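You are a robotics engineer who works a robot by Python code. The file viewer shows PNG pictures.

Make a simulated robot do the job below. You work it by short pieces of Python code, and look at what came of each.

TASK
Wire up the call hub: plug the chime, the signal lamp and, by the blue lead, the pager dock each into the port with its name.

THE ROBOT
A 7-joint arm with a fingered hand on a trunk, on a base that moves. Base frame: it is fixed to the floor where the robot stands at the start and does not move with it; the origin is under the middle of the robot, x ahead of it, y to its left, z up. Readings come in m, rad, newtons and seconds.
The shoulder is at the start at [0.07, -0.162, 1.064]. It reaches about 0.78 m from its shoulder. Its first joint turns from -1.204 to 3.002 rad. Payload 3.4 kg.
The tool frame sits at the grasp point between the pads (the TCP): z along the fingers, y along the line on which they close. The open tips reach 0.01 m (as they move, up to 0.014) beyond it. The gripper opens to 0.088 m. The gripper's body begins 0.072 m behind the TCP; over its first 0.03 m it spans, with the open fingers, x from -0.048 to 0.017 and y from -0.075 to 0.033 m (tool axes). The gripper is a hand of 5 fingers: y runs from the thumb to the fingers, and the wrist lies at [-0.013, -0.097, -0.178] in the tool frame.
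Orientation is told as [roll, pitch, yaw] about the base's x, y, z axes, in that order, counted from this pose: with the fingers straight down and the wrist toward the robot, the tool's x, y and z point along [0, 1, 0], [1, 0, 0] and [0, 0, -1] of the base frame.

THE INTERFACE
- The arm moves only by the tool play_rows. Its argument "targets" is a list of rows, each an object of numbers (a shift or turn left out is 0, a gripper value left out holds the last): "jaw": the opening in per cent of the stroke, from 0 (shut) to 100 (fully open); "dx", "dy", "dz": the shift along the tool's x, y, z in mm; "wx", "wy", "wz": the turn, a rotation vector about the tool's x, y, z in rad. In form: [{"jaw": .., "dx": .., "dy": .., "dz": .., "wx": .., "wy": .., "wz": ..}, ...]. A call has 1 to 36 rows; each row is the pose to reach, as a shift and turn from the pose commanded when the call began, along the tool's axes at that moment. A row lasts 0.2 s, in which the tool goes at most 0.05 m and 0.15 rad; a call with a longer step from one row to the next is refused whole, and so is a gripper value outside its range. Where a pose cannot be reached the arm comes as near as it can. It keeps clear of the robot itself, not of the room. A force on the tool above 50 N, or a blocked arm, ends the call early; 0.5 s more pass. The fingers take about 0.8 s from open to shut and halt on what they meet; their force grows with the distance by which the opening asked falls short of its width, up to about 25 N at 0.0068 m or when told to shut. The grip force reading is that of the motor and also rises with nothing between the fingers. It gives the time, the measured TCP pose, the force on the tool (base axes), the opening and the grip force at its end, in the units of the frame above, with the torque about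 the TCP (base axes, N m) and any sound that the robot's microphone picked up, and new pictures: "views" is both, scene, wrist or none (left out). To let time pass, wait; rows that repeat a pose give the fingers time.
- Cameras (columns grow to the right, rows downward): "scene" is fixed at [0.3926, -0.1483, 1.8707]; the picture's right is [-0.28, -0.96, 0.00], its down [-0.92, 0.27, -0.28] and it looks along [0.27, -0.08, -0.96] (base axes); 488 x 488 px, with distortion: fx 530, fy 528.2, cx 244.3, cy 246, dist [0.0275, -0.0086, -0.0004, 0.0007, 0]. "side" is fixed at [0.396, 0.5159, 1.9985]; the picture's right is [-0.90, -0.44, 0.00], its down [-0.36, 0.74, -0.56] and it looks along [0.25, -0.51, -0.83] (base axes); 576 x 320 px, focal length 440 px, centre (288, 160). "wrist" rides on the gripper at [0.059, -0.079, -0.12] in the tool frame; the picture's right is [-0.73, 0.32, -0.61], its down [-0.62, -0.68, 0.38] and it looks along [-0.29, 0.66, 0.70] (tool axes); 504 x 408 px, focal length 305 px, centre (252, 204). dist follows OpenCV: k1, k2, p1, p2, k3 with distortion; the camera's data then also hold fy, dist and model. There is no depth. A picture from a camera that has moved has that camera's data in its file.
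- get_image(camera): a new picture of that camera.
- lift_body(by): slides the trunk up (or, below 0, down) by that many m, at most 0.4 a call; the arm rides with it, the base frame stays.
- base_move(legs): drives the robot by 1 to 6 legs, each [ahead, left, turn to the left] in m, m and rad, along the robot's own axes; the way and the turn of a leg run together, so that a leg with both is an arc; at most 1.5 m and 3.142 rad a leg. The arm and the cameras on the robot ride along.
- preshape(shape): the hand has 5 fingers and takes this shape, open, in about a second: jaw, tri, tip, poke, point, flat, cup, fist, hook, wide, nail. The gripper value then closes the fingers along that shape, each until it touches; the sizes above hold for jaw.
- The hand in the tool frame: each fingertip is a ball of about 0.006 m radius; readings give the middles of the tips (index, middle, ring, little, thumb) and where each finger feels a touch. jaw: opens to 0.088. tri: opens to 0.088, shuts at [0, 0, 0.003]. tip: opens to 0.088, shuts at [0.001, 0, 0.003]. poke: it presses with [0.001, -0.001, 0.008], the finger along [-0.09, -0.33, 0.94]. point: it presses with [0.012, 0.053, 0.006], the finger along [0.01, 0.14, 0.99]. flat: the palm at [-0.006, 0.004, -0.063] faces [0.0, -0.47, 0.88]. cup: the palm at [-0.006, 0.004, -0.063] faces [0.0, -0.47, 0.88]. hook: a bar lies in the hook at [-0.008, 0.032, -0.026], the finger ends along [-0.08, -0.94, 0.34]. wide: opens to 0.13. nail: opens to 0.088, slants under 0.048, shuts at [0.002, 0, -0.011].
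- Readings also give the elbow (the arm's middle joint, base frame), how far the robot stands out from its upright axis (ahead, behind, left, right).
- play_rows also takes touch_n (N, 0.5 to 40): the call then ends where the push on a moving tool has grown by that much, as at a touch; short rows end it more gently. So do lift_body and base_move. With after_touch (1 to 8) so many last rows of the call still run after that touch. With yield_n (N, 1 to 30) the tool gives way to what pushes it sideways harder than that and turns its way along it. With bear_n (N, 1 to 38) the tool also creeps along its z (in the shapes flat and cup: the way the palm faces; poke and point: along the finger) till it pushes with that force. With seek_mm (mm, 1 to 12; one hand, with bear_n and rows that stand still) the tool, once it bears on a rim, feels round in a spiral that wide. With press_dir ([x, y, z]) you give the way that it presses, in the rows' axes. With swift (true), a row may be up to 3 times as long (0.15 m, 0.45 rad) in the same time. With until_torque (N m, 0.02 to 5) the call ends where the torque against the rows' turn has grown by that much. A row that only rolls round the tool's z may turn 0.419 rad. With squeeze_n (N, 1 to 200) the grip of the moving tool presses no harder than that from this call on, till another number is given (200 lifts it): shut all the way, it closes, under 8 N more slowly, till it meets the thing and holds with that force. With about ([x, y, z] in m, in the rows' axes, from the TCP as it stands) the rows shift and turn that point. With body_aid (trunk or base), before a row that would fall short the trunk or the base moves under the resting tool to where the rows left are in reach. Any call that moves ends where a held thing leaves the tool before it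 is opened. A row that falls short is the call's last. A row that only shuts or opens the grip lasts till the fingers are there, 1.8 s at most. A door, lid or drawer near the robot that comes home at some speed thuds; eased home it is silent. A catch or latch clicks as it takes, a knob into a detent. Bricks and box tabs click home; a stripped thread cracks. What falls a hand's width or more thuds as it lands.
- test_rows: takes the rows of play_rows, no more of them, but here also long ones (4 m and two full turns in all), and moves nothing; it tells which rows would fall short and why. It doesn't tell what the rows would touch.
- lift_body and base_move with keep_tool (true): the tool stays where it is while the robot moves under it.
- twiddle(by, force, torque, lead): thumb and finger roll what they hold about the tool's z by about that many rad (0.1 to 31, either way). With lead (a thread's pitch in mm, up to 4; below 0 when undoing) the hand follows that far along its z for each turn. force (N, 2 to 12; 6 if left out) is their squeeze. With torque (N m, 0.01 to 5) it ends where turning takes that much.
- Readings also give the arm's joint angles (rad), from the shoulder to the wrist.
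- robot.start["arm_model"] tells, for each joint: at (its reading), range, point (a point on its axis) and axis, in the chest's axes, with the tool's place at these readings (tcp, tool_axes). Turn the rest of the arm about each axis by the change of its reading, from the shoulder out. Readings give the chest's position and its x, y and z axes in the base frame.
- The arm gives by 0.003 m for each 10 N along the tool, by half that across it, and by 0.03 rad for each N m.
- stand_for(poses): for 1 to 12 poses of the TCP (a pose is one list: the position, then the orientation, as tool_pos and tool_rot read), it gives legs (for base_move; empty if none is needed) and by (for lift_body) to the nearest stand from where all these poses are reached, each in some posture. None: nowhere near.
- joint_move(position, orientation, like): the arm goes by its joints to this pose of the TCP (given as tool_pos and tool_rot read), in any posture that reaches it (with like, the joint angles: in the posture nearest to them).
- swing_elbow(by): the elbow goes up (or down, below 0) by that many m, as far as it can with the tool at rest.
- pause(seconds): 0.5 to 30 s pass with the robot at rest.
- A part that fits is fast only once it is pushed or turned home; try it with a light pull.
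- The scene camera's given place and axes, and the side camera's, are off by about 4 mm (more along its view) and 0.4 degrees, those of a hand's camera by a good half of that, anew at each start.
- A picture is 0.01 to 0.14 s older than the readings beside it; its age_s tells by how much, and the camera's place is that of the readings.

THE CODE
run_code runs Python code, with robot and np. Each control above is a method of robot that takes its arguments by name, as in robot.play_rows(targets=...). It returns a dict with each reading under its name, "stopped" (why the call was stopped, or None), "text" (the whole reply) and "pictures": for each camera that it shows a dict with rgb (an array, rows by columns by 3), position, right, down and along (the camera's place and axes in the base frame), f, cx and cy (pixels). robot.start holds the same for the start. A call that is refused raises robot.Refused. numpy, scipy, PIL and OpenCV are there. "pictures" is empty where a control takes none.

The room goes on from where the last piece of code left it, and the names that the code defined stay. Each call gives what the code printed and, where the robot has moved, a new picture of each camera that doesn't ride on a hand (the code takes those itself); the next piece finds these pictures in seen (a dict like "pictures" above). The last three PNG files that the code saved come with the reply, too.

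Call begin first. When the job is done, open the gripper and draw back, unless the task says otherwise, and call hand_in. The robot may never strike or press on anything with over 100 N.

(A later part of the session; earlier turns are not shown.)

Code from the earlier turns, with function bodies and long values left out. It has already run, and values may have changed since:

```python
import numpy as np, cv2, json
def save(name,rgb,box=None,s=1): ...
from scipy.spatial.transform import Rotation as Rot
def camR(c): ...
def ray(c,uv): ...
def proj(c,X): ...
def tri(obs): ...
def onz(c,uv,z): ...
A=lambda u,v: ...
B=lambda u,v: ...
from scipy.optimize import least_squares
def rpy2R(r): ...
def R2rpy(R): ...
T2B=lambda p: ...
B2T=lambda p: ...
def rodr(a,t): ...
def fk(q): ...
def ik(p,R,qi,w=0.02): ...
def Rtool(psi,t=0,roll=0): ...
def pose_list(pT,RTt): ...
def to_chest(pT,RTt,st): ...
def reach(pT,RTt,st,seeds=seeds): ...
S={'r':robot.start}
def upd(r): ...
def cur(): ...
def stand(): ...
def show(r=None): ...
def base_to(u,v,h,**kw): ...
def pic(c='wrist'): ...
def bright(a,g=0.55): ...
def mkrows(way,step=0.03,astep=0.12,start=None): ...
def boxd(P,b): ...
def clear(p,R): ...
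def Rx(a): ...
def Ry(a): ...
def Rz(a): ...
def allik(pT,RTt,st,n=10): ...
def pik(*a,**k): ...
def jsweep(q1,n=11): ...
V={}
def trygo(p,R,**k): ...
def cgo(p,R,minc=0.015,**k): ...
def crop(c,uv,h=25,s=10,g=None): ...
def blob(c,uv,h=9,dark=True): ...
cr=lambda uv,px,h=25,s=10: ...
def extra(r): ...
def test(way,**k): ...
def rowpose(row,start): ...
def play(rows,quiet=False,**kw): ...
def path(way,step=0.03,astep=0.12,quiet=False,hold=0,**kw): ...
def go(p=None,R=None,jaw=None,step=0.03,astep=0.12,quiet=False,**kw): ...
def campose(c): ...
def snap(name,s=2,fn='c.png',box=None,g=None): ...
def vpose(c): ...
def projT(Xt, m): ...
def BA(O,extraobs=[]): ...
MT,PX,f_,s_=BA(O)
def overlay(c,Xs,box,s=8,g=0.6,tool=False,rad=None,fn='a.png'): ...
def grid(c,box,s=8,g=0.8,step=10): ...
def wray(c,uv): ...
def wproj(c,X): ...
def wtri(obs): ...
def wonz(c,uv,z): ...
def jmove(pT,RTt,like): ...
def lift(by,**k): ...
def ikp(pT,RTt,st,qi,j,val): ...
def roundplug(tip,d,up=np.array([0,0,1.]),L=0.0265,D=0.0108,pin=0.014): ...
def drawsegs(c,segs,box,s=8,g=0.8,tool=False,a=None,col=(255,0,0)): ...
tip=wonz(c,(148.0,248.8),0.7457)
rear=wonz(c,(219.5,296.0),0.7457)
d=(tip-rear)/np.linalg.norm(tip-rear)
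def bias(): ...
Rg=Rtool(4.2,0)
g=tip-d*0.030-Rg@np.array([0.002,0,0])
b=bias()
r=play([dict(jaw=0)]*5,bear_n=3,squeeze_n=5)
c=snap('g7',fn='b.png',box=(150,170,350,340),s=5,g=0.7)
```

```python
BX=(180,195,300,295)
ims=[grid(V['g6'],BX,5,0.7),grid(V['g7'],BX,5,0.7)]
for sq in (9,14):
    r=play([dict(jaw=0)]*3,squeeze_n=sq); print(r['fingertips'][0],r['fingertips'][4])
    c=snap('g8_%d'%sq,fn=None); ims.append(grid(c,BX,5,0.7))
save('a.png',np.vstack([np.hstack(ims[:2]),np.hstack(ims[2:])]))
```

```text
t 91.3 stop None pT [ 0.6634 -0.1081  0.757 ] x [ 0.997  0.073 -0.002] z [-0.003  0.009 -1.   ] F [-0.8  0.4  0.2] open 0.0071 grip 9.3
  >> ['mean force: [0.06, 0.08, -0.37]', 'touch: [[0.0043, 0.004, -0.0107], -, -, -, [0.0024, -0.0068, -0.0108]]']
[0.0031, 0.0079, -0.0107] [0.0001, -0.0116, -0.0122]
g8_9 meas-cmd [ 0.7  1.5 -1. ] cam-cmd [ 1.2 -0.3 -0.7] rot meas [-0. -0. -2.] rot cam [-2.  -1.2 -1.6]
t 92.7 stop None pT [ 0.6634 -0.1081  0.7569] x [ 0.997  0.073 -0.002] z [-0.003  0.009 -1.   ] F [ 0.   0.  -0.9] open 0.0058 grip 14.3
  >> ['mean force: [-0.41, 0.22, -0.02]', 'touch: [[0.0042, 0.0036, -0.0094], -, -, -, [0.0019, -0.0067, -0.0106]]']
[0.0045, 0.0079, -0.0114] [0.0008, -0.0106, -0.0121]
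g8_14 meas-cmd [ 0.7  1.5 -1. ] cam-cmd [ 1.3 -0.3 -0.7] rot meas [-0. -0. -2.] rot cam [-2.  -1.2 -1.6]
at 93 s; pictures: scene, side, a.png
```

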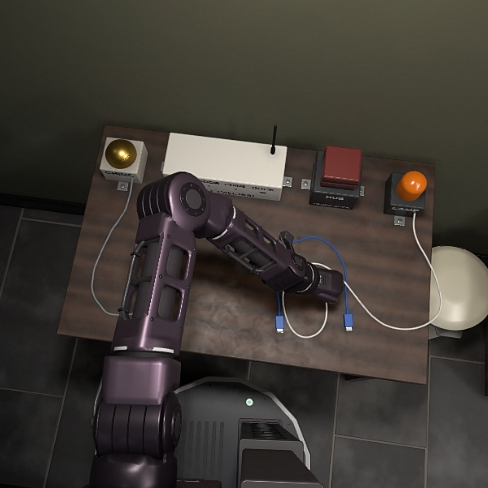

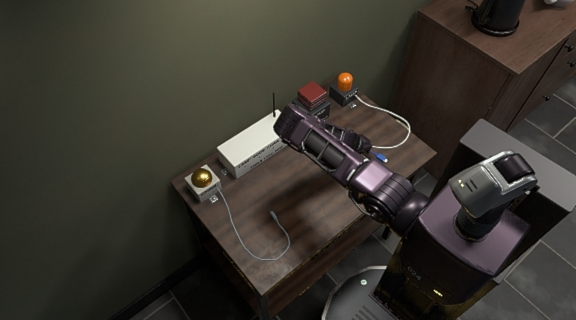

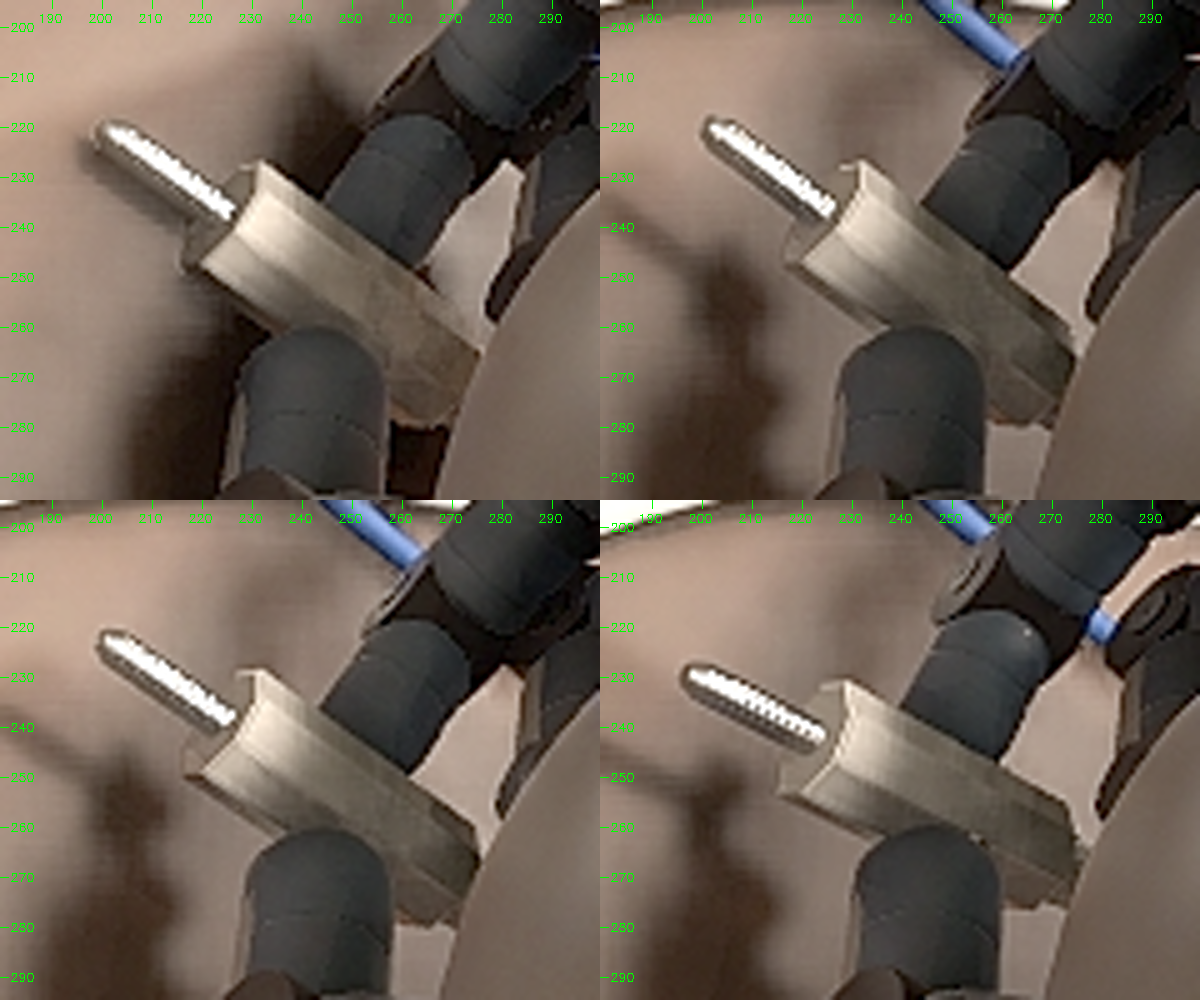

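```python
r=play([dict(jaw=0)]*2,squeeze_n=7); print(r['fingertips'][0],r['fingertips'][4])
go([0.68,-0.10,0.82],step=0.012)
c=snap('g9',fn=None); a=grid(c,BX,5,0.7)
go([0.72,-0.03,0.87],step=0.012)
c=snap('g10',fn='c.png'); save('a.png',np.hstack([a,grid(c,BX,5,0.7)]))
```

```text
t 94.1 stop None pT [ 0.6634 -0.1081  0.757 ] x [ 0.997  0.073 -0.002] z [-0.003  0.009 -1.   ] F [-0.3  0.2 -0.3] open 0.0059 grip 7.3
  >> ['mean force: [-0.35, -0.03, -0.21]', 'touch: [[0.0039, 0.0036, -0.0112], -, -, -, [0.0029, -0.0077, -0.0102]]']
[0.0032, 0.0071, -0.01] [0.0035, -0.0124, -0.0106]
t 95.8 stop None pT [ 0.6796 -0.0991  0.82  ] x [ 0.997  0.075 -0.002] z [-0.003  0.009 -1.   ] F [ 0.1  0.9 -0.9] open 0.006 grip 7.0
  >> ['touch: [[0.0025, 0.0045, -0.0099], -, -, -, [0.0035, -0.0077, -0.0098]]']
g9 meas-cmd [-0.3  0.8 -0.2] cam-cmd [ 2.8 -0.4 -2.1] rot meas [0. 0. 0.] rot cam [-2.1 -2.  -2.5]
t 99.1 stop None pT [ 0.72   -0.0294  0.87  ] x [ 0.997  0.075 -0.002] z [-0.003  0.009 -1.   ] F [-0.2 -0.6 -1.1] open 0.0062 grip 6.7
  >> ['touch: [[0.0033, 0.004, -0.0098], -, -, -, [0.0031, -0.0075, -0.0097]]']
g10 meas-cmd [-0.1  0.6  0. ] cam-cmd [ 0.8 -1.6 -0.6] rot meas [-0. -0. -2.] rot cam [-3.9 -1.8 -0.6]
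at 100 s; pictures: scene, side, c.png, a.png
```

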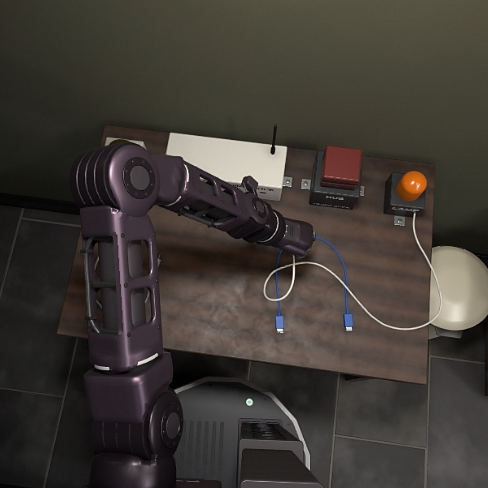

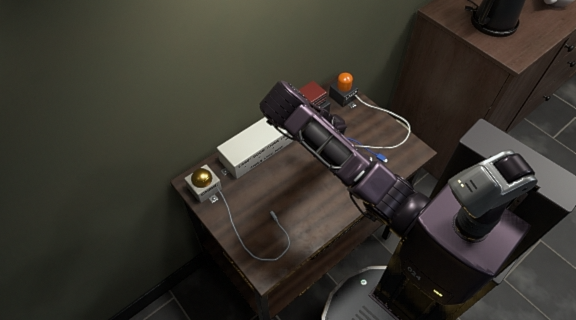

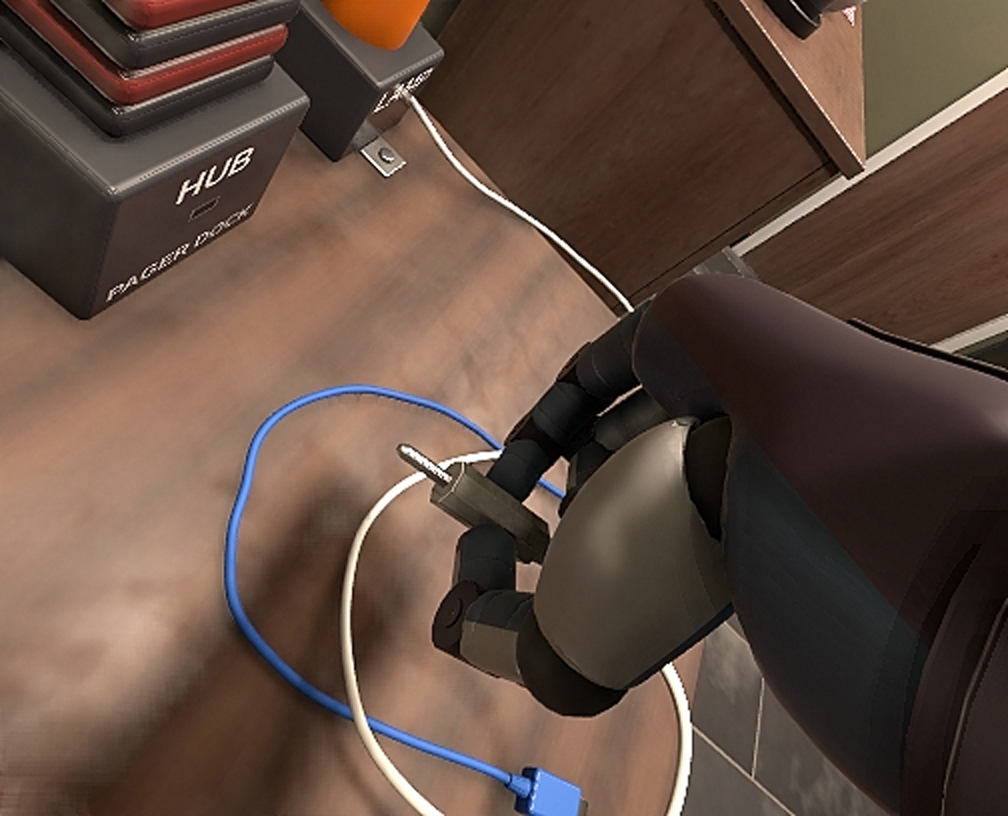

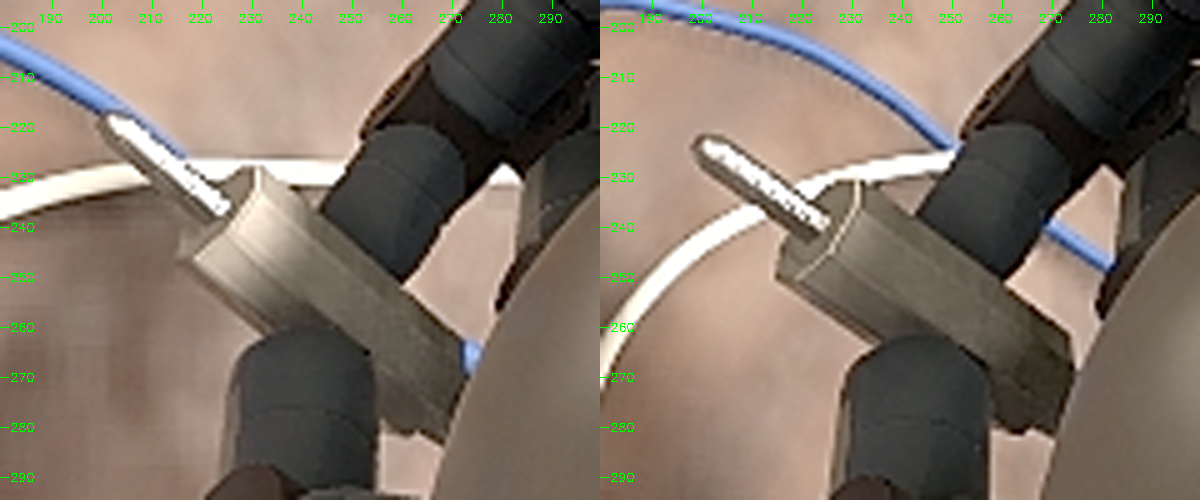

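```python
print(test([([0.76,0.10,0.86],None),([0.78,0.21,0.80],Rtool(0))]))
go([0.76,0.10,0.86],step=0.012)
c=snap('g11',fn='c.png'); print(c['r']['joint angles'])
```

```text
every row is in reach
fingertips at the last pose, as now bent (base frame): [[0.799, -0.129, 0.81], [0.793, -0.116, 0.848], [0.781, -0.11, 0.854], [0.772, -0.105, 0.858], [0.805, -0.111, 0.81]]
t 102.8 stop None pT [0.7592 0.1014 0.8602] x [ 0.997  0.074 -0.002] z [-0.002  0.006 -1.   ] F [-0.6 -0.1  0.2] open 0.0071 grip 7.8
  >> ['touch: [[0.0017, 0.0039, -0.01], -, -, -, [0.0016, -0.0079, -0.0104]]']
g11 meas-cmd [-0.8  1.3  0.1] cam-cmd [ 0.8 -0.4 -1.6] rot meas [-1.  -0.1 -2. ] rot cam [-4.2 -1.1 -0.5]
[-0.766, 2.162, -1.281, 1.84, -0.337, 0.349, -1.075]
at 103 s; pictures: scene, side, c.png
```

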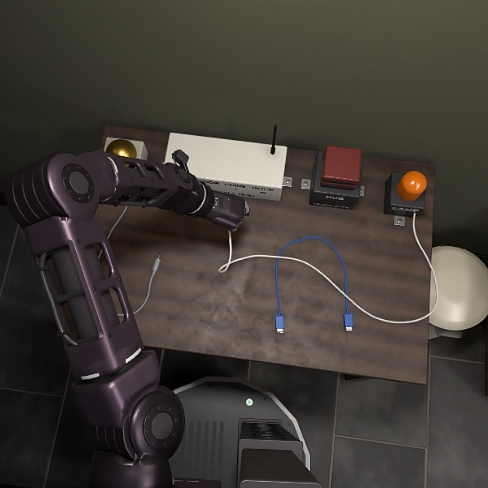

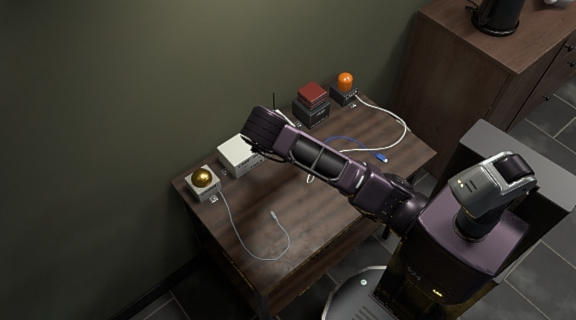

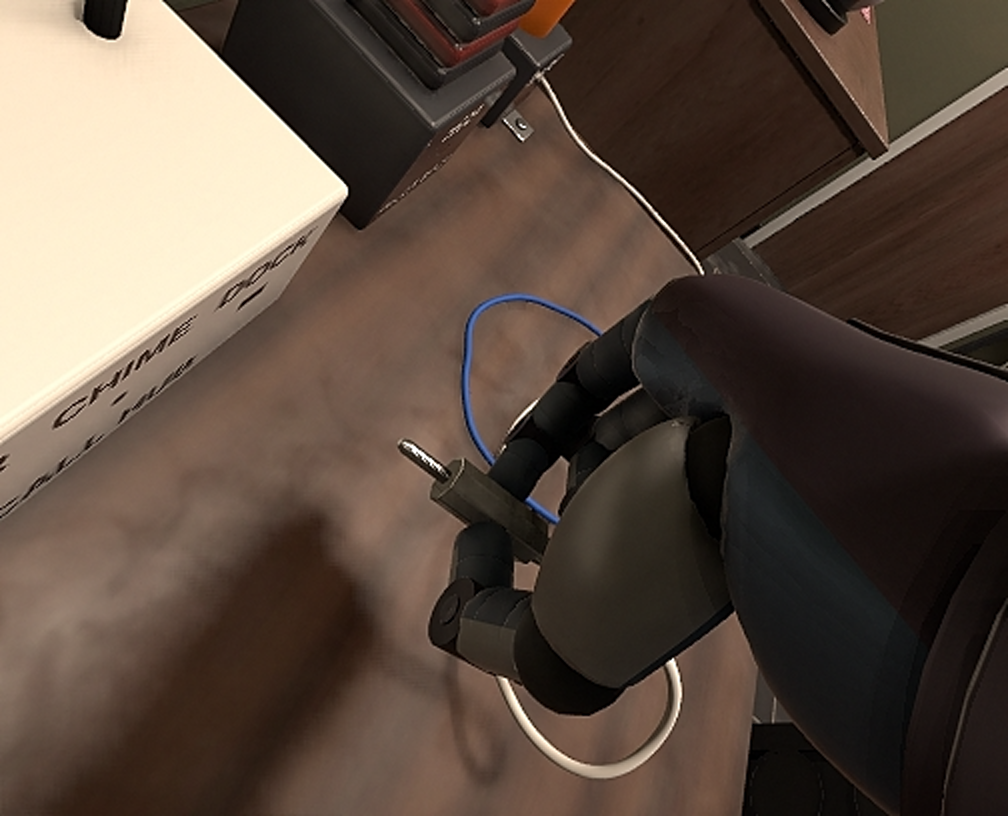

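```python
go([0.78,0.22,0.85],Rtool(0),step=0.012)
go([0.785,0.22,0.775],step=0.012)
c=snap('g12',fn='c.png'); print(c['r']['joint angles'],c['r']['fingertips'])
```

```text
t 106.1 stop None pT [0.78   0.2203 0.8481] x [ 1.    -0.002 -0.001] z [-0.001 -0.006 -1.   ] F [-0.   0.3 -0.5] open 0.0071 grip 7.2
  >> ['touch: [[0.0018, 0.0036, -0.0099], -, -, -, [0.0021, -0.0085, -0.0117]]']
t 107.9 stop None pT [0.7844 0.2209 0.7726] x [ 1.    -0.002  0.007] z [ 0.007 -0.005 -1.   ] F [ 0.  -0.5 -0.5] open 0.0071 grip 6.9
  >> ['touch: [[0.0024, 0.0047, -0.0104], -, -, -, [0.0018, -0.0078, -0.0113]]']
g12 meas-cmd [-0.6  1.3 -2.1] cam-cmd [ 1.3 -1.1 -3.3] rot meas [-4.  -4.  -0.6] rot cam [-6.4 -5.3  0.8]
[-1.11, 1.967, -0.543, 1.354, -0.695, 0.803, -0.557] [[0.0034, 0.0078, -0.0115], [-0.0072, -0.0011, -0.0484], [-0.0209, -0.0033, -0.0543], [-0.0308, -0.004, -0.0585], [0.0016, -0.0119, -0.0111]]
at 109 s; pictures: scene, side, c.png
```

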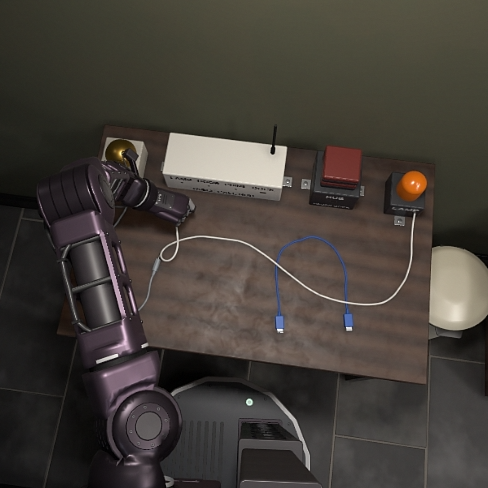

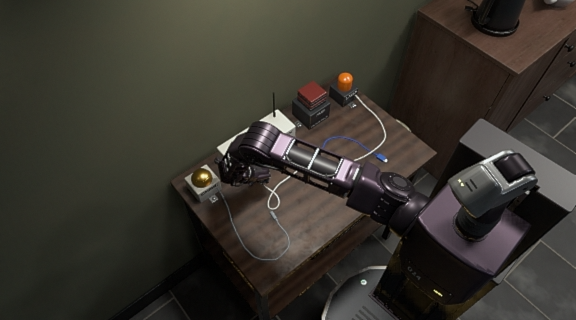

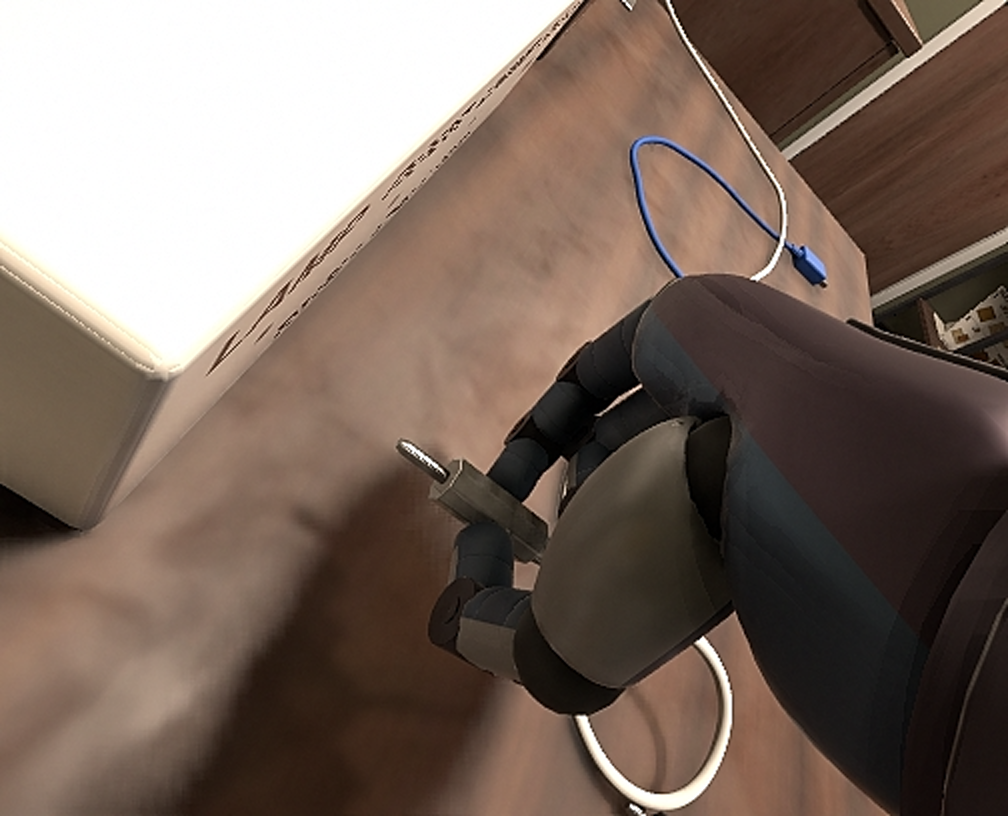

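```python
save('a.png',grid(V['g12'],(190,210,290,290),12,0.6))
sc=pic('scene'); sd=pic('side')
save('b.png',np.hstack([crop(sc,(178,215),h=45,s=7,g=0.7),crop(sd,(262,180),h=45,s=7,g=0.7)]))
```

```text
at 109 s; pictures: a.png, b.png
```

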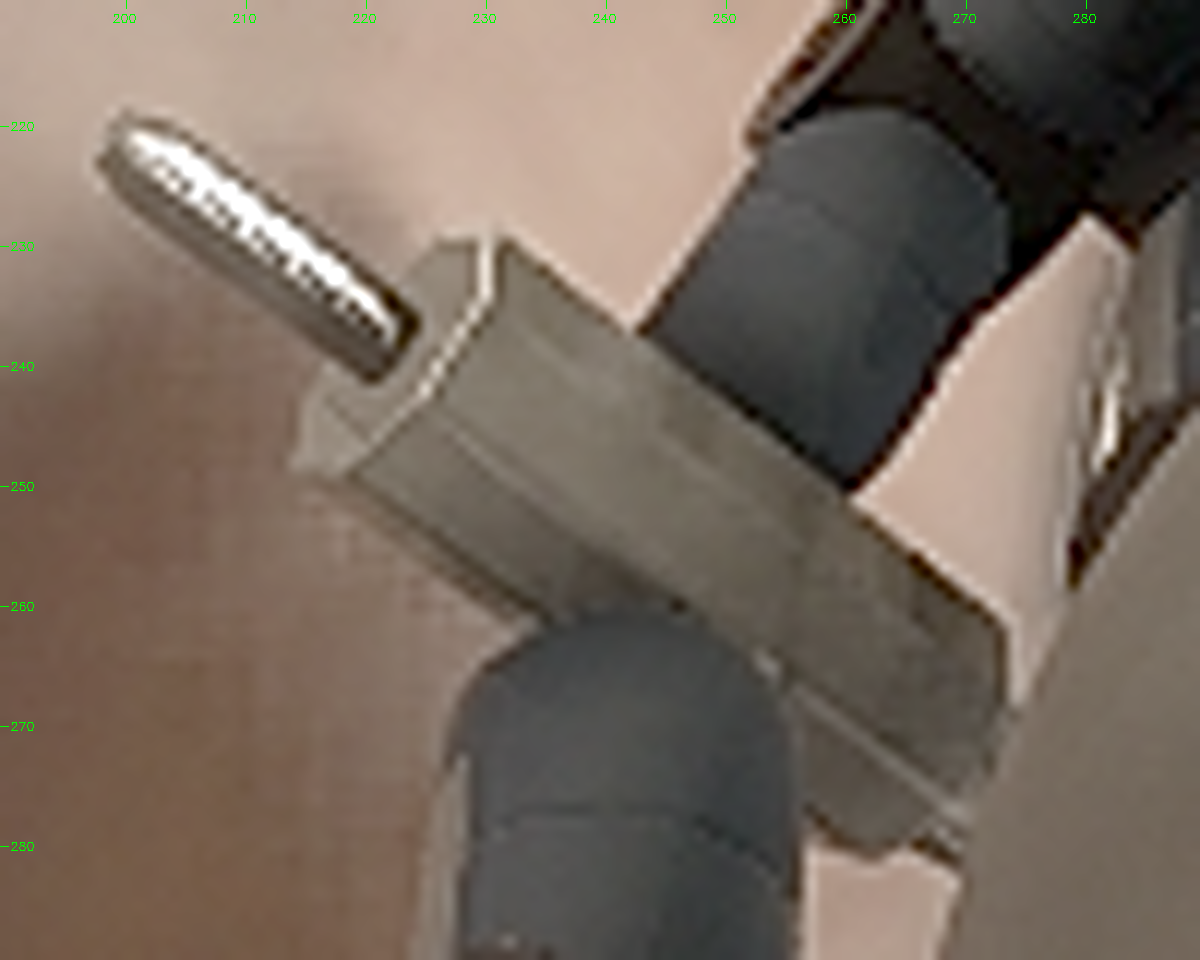

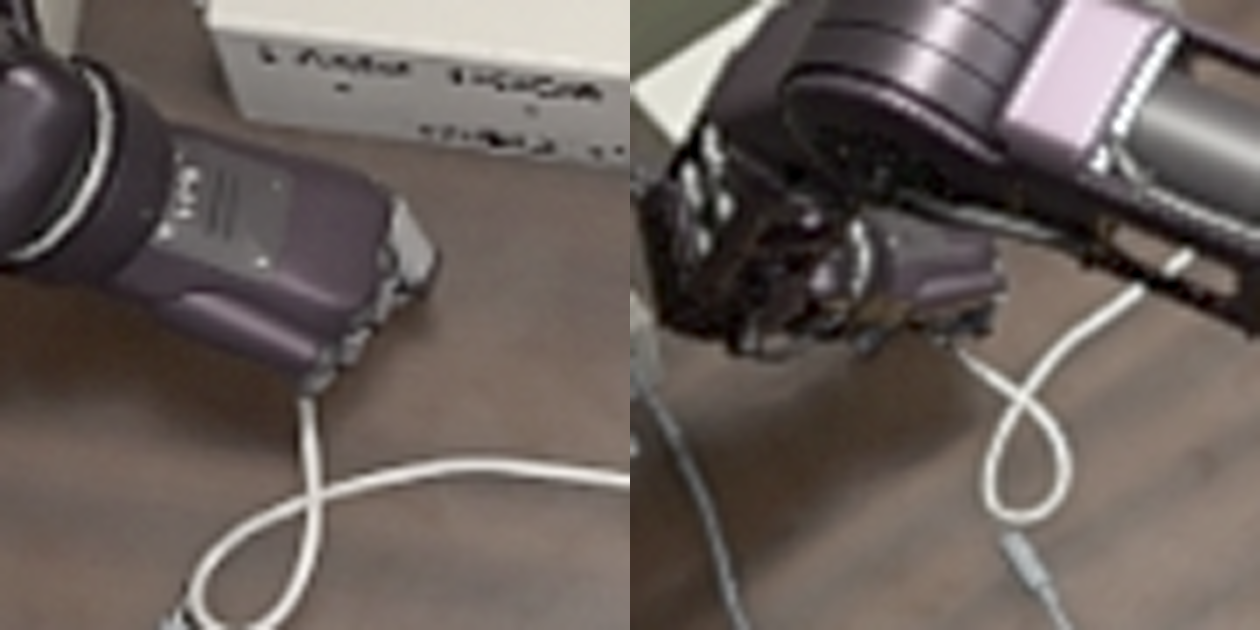

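```python
def plugframe(x):  # x: front centre (3), yaw, pitch, roll in tool frame
    Rp=Rot.from_euler('ZYX',x[3:6]).as_matrix(); return np.array(x[:3]),Rp
def octv(k,D): r=D/2/np.cos(np.pi/8); return np.array([0,r*np.cos((k+.5)*np.pi/4),r*np.sin((k+.5)*np.pi/4)])
def fitround(front,rear,tipuv,pinch,D=None,L=None,pin=0.014):
    best=None
    for sg in (1,-1):
      for r0 in np.arange(8)*np.pi/4:
        def f(x):
            o,Rp=plugframe(x); res=[]
            for k,uv in front.items(): res.append((projT(o+Rp@octv(sg*k,x[6]),MT)-uv)/0.4)
            for k,uv in rear.items(): res.append((projT(o+Rp@(octv(sg*k,x[6])-[x[7],0,0]),MT)-uv)/0.6)
            res.append((projT(o+Rp@np.array([x[8],0,0]),MT)-tipuv)/0.4)
            res.append((Rp.T@(pinch-o))[1:]/0.0007)
            res.append([(x[6]-0.011)/0.0005,(x[7]-0.027)/0.0007,(x[8]-pin)/0.0004])
            return np.concatenate(res)
        s=least_squares(f,np.r_[pinch+[0.016,0,0],0,0,r0,0.011,0.027,pin],x_scale=[1e-3]*3+[.03]*3+[1e-3]*3,max_nfev=40)
        if best is None or s.cost<best.cost: best=s
    x=best.x; sd=np.sqrt(np.diag(np.linalg.inv(best.jac.T@best.jac))); o,Rp=plugframe(x)
    print('cost',2*best.cost,'front',o,'ypr',np.degrees(x[3:6]).round(1),'sd',np.degrees(sd[3:6]).round(1),'dims',x[6:],'tip',o+Rp[:,0]*x[8])
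    return o+Rp[:,0]*x[8],Rp,x
front={0:(226.0,229.6),1:(230.5,229.0),2:(230.2,234.6),3:(224.8,242.6),4:(217.8,249.2),5:(213.9,248.4),6:(214.8,242.8)}
rear={1:(273,261.8),2:(273.3,267.5),3:(268.5,276.5),4:(262,281)}
tipT,Rp,x=fitround(front,rear,(198.8,220.8),np.array([0.0023,-0.0018,-0.0108]))
save('a.png',drawsegs(V['g12'],roundplug(tipT,Rp[:,0],Rp[:,2],x[7],x[6],x[8]),(190,210,290,290),12,0.6,tool=True))
```

```text
cost 14.215983757994664 front [ 0.0185 -0.0038 -0.0103] ypr [ -2.5   2.3 -19.2] sd [0.7 0.9 0.9] dims [0.0106 0.027  0.0136] tip [ 0.032  -0.0044 -0.0109]
at 109 s; pictures: a.png
```

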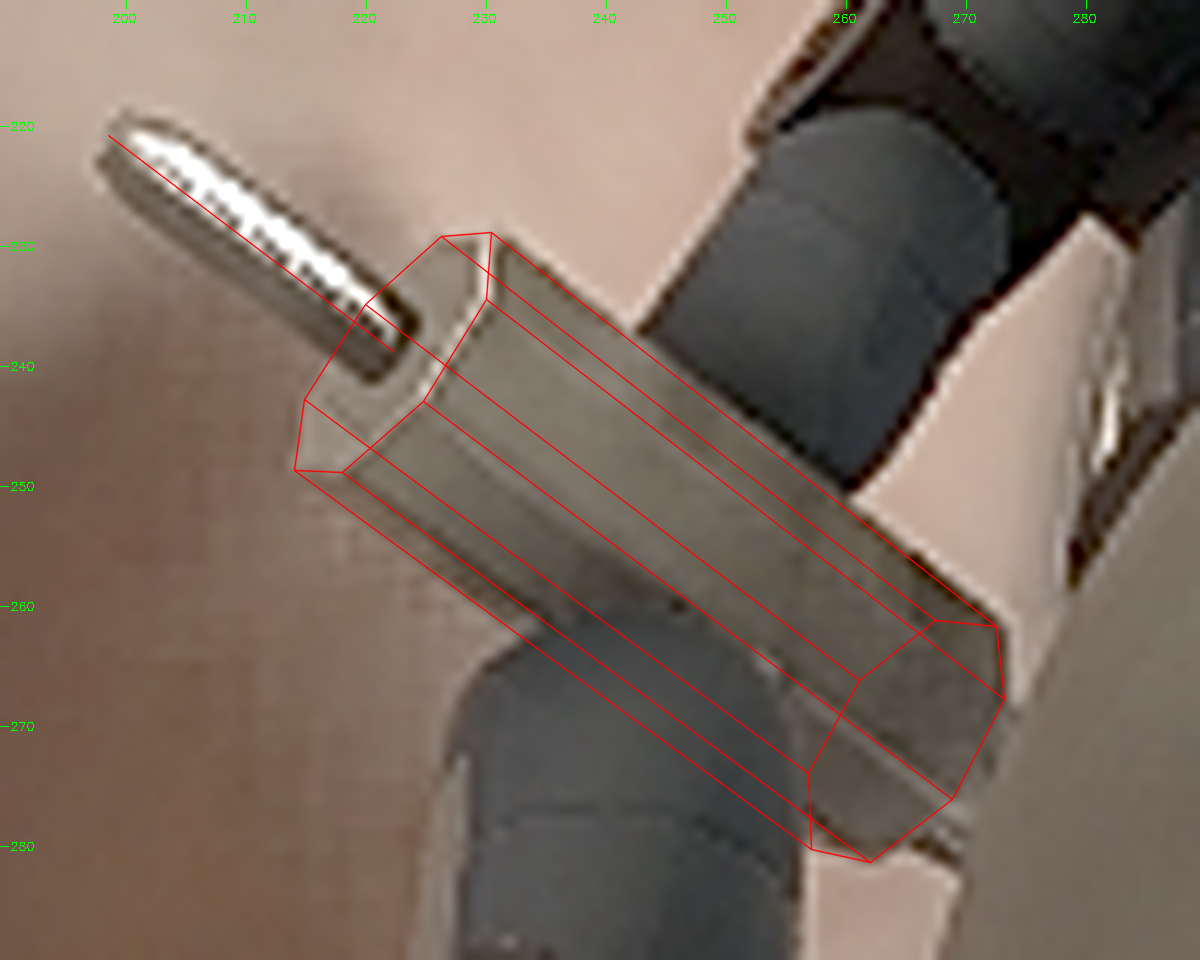

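```python
AXIS=np.array([1,-0.009,0.]); AXIS/=np.linalg.norm(AXIS)
def alignR(dT,Rn=None,target=AXIS):
    Rn=Rtool(0) if Rn is None else Rn
    a=Rn@dT; v=np.cross(a,target); return Rot.from_rotvec(v/np.linalg.norm(v)*np.arcsin(np.linalg.norm(v))).as_matrix()@Rn
def vispose(c,names,show_=True):
    # refine the camera's position from the seen holes
    p,R=vpose(c); obs=[]
    for n in names:
        uv=wproj(c,PX[n])
        if not(12<uv[0]<490 and 12<uv[1]<395): continue
        b=blob(c,uv,11 if n!='p4' else 14); obs.append((n,b))
    def f(x): return np.concatenate([(projT((Rot.from_rotvec(x[3:]).as_matrix()@R).T@(PX[n]-p-x[:3]),MT)-b)/0.3 for n,b in obs]+[x[:3]/0.001,x[3:]/0.0015])
    s=least_squares(f,np.zeros(6),x_scale=1e-3)
    print([(n,(wproj(c,PX[n])-b).round(1)) for n,b in obs],'corr',(s.x*1000).round(1),'cost',round(2*s.cost,1))
    return p+s.x[:3],Rot.from_rotvec(s.x[3:]).as_matrix()@R
Ri=alignR(Rp[:,0]); print(Ri)
def tcp_for(hole,gap): return hole-AXIS*gap-Ri@tipT
go(tcp_for(PX['p1'],0.065),Ri,step=0.01)
c=snap('i0',fn='c.png'); pv,Rv=vispose(c,['p1','p2','p3','p4']); print('tip-hole',(pv+Rv@tipT-PX['p1'])*1000)
overlay(c,[tipT],(190,210,290,290),s=8,tool=True);
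```

```text
[[ 0.9978 -0.0523 -0.0404]
 [-0.0523 -0.9986  0.0014]
 [-0.0404  0.0007 -0.9992]]
t 109.7 stop None pT [0.7555 0.2193 0.7684] x [ 0.998 -0.051 -0.041] z [-0.041 -0.002 -0.999] F [0.1 0.6 0.9] open 0.0071 grip 6.5
  >> ['touch: [[0.0021, 0.0035, -0.0102], -, -, -, [0.0019, -0.008, -0.0107]]']
i0 meas-cmd [ 0.5  0.8 -2.6] cam-cmd [ 1.3 -0.  -1.9] rot meas [-3.3  0.7  1.8] rot cam [-3.   1.6  1.5]
[('p1', array([-1.3, -0.9])), ('p2', array([-0.6, -0.8]))] corr [ 0.4  0.2  0.2 -0.  -0.  -0.2] cost 0.3
tip-hole [-63.7113   1.2455  -2.0503]
at 111 s; pictures: scene, side, c.png, a.png
```

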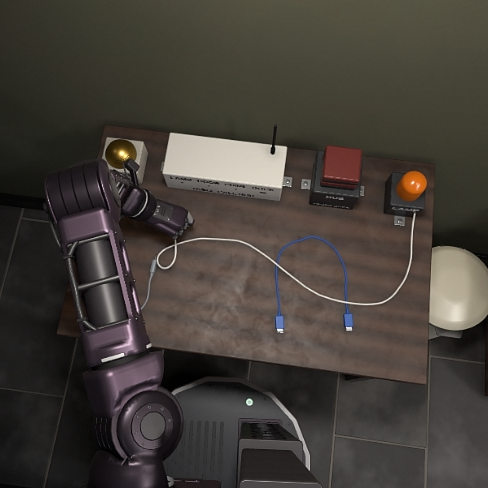

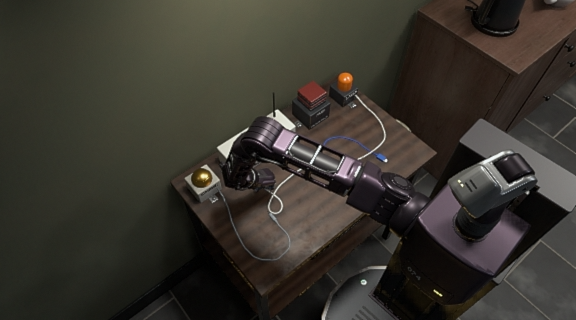

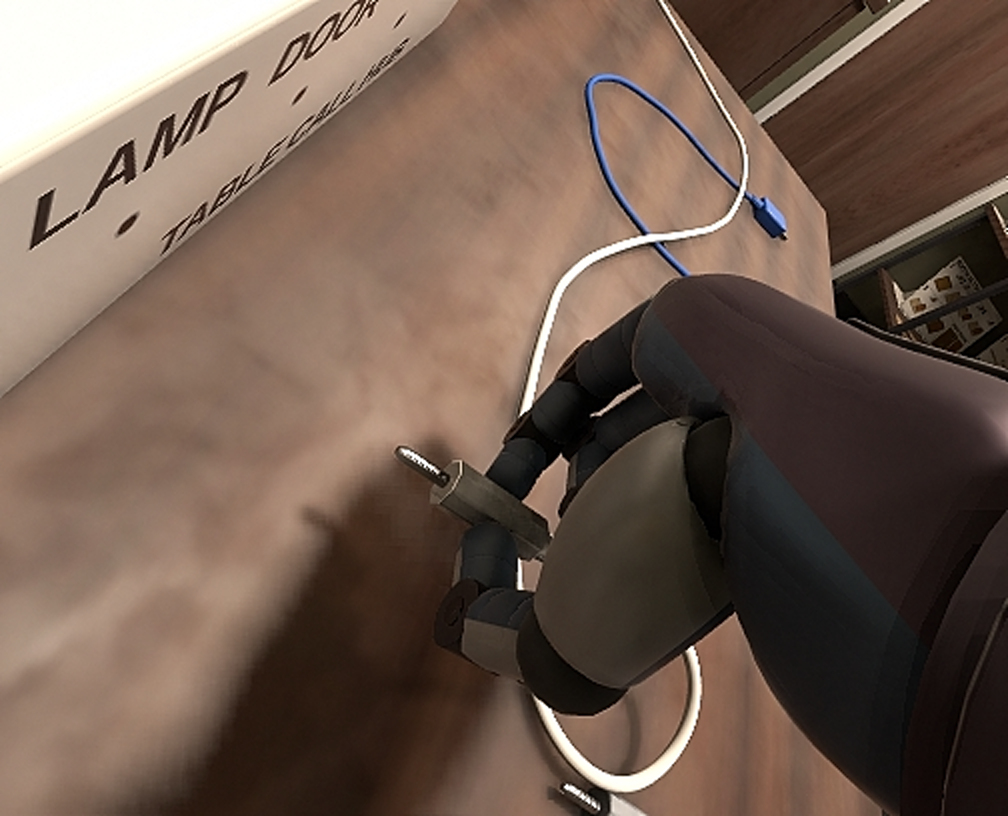

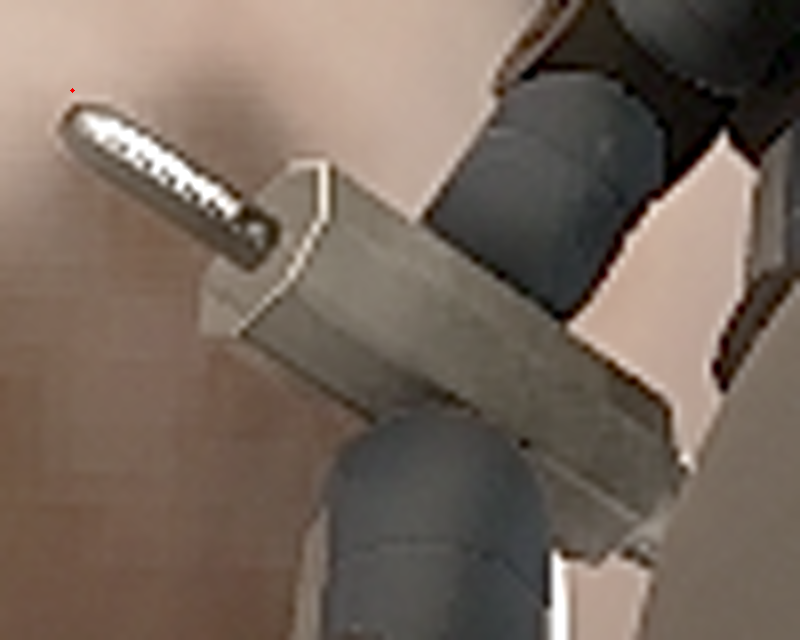

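```python
corr=np.array([-1.3,-0.7,2.0])/1000
VC=pv-vpose(c)[0]
go(tcp_for(PX['p1'],0.013)+corr,Ri,step=0.008)
c=snap('i1',fn='c.png'); p,R=vpose(c); print('tip-hole',(p+VC+R@tipT-PX['p1'])*1000,c['r']['fingertips'],extra(c['r']))
save('a.png',grid(c,(190,210,290,290),12,0.6))
```

```text
t 113.1 stop None pT [0.8076 0.2183 0.772 ] x [ 0.998 -0.05  -0.035] z [-0.035 -0.    -0.999] F [-0.3  0.1  0. ] open 0.0066 grip 6.8
  >> ['touch: [[0.0027, 0.0042, -0.0099], -, -, -, [0.0025, -0.0068, -0.0108]]']
i1 meas-cmd [ 1.4 -0.2 -0.6] cam-cmd [ 1.1 -2.4 -0.6] rot meas [-1.6 -5.4  2.8] rot cam [-2.2 -3.   0.4]
tip-hole [-12.6813  -1.5864   1.7942] [[0.0026, 0.0078, -0.011], [-0.0072, -0.0011, -0.0484], [-0.0209, -0.0033, -0.0543], [-0.0308, -0.004, -0.0585], [0.001, -0.012, -0.0103]] ['mean force: [0.38, -0.31, -0.36]', 'touch: [[0.0026, 0.0046, -0.0103], -, -, -, [0.0021, -0.0076, -0.0103]]']
at 114 s; pictures: scene, side, c.png, a.png
```

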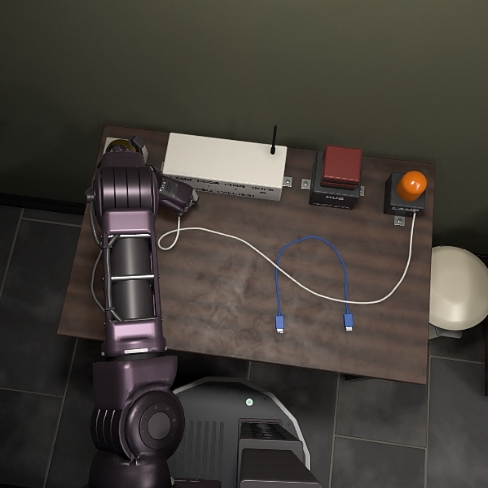

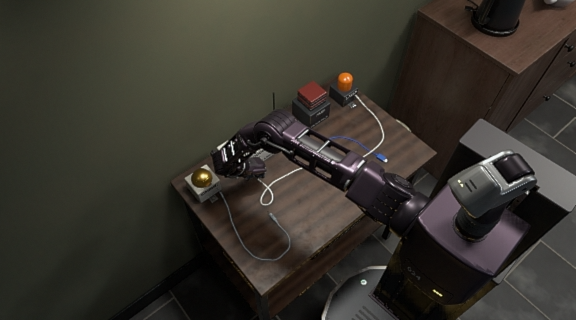

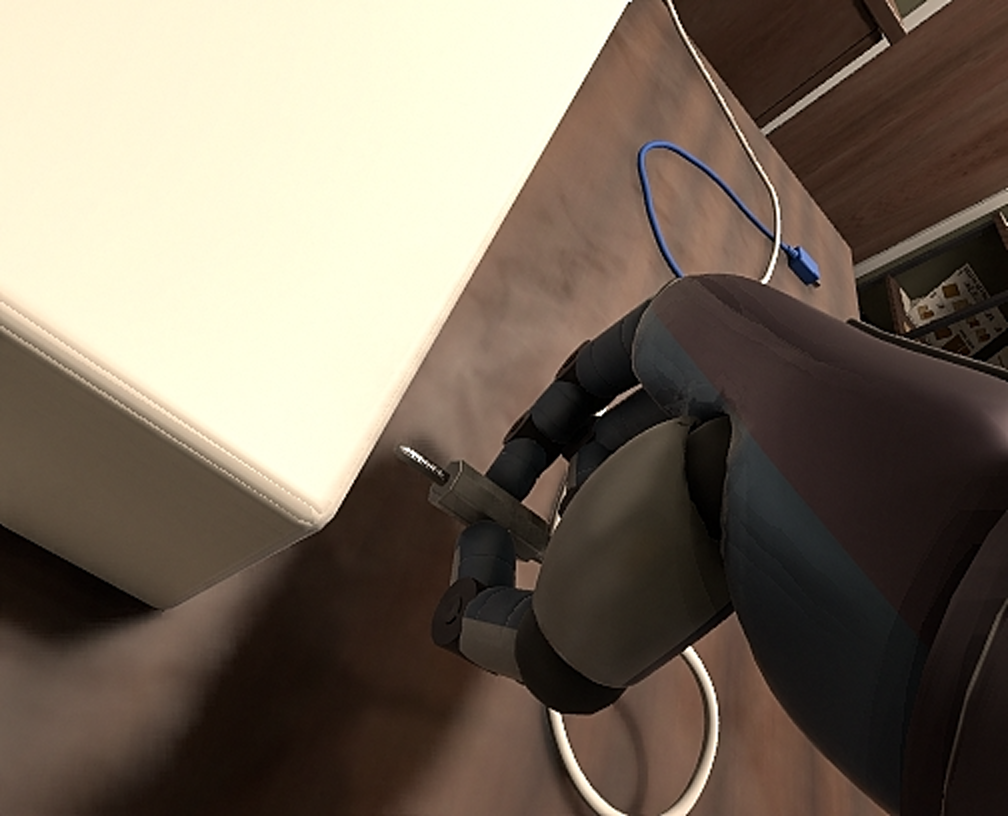

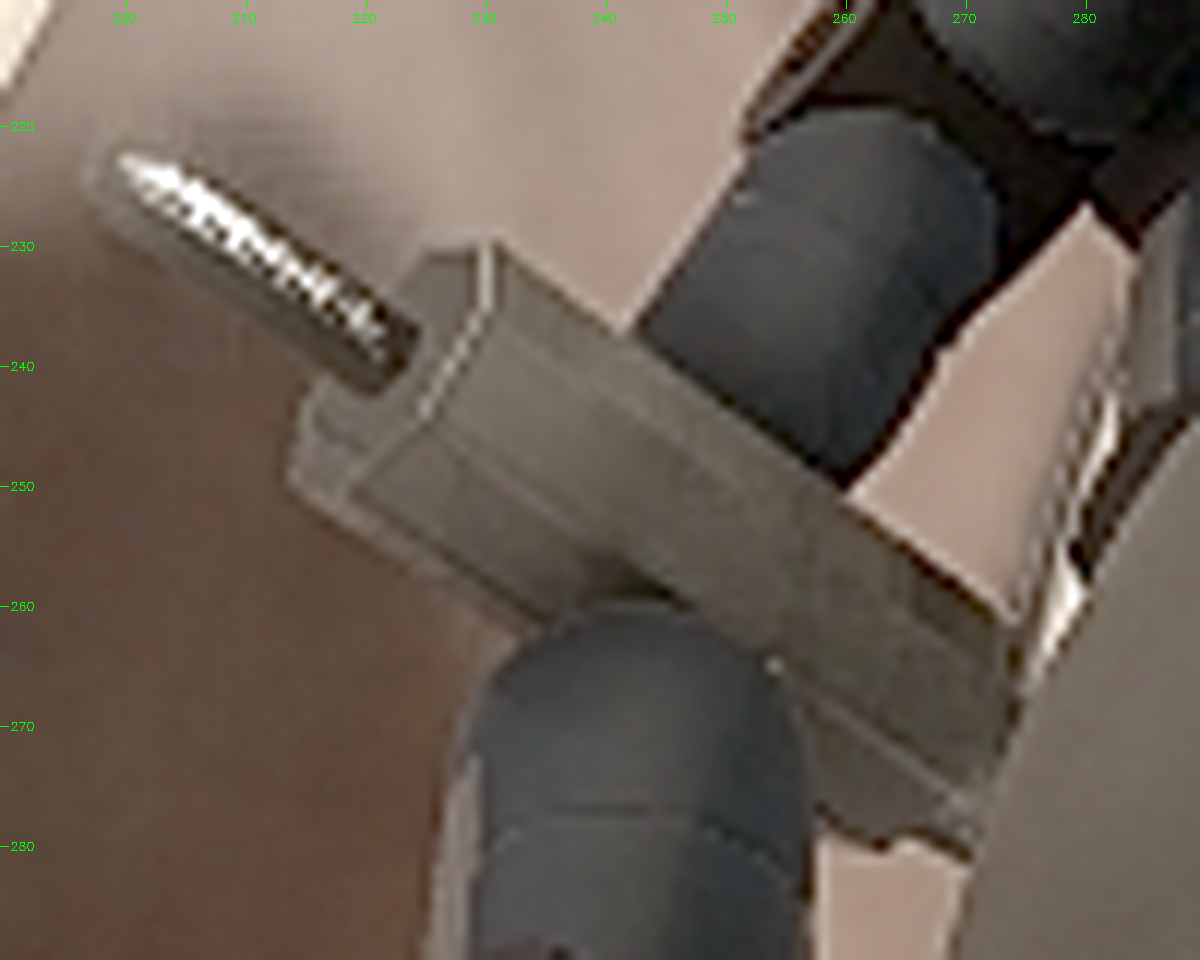

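```python
front={0:(225.3,231.0),1:(230.5,229.7),2:(230.0,235.3),3:(224.8,243.8),4:(217.8,250.6),5:(213.6,249.4),6:(214.6,243.5)}
rear={1:(273.5,261.0),2:(273.8,266.7),3:(269.0,275.8),4:(262.8,280.3)}
tipT,Rp,x=fitround(front,rear,(198.0,222.9),np.array([0.0023,-0.0016,-0.0105]))
Hc=(PX['p1']+PX['p4'])/2; HV=np.array([0.009,1,0.])
def hubsegs(w=0.13,top=0.040,bot=-0.040):
    P=lambda du,dv,dz: Hc+AXIS*du+HV*dv+[0,0,dz]
    return [(P(0,w,top),P(0,-w,top)),(P(0,w,bot),P(0,-w,bot)),(P(0,w,top),P(0,w,bot)),(P(0,-w,top),P(0,-w,bot)),(P(0,w,top),P(0.04,w,top)),(P(0,w,bot),P(0.04,w,bot))]
a1=drawsegs(V['i1'],hubsegs(),(40,190,240,320),5,1.0)
a2=drawsegs(V['g12'],hubsegs(),(0,150,200,280),5,1.0)
save('a.png',np.vstack([a1,a2]))
a1=drawsegs(V['v1'],hubsegs(),(100,150,250,285),5,1.0)
a2=drawsegs(V['w2'],hubsegs(),(20,110,170,245),5,1.0)
save('b.png',np.hstack([a1,a2]))
p,R=vpose(V['i1']); print('tip-hole',(p+VC+R@tipT-PX['p1'])*1000, R@Rp[:,0])
```

```text
cost 27.638478117526564 front [ 0.0183 -0.0041 -0.0101] ypr [ -4.5   2.1 340.7] sd [0.6 0.9 0.9] dims [0.0106 0.0271 0.0136] tip [ 0.0318 -0.0052 -0.0106]
tip-hole [-12.918   -0.8093   1.4653] [0.9996 0.0269 0.0008]
at 114 s; pictures: a.png, b.png
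```

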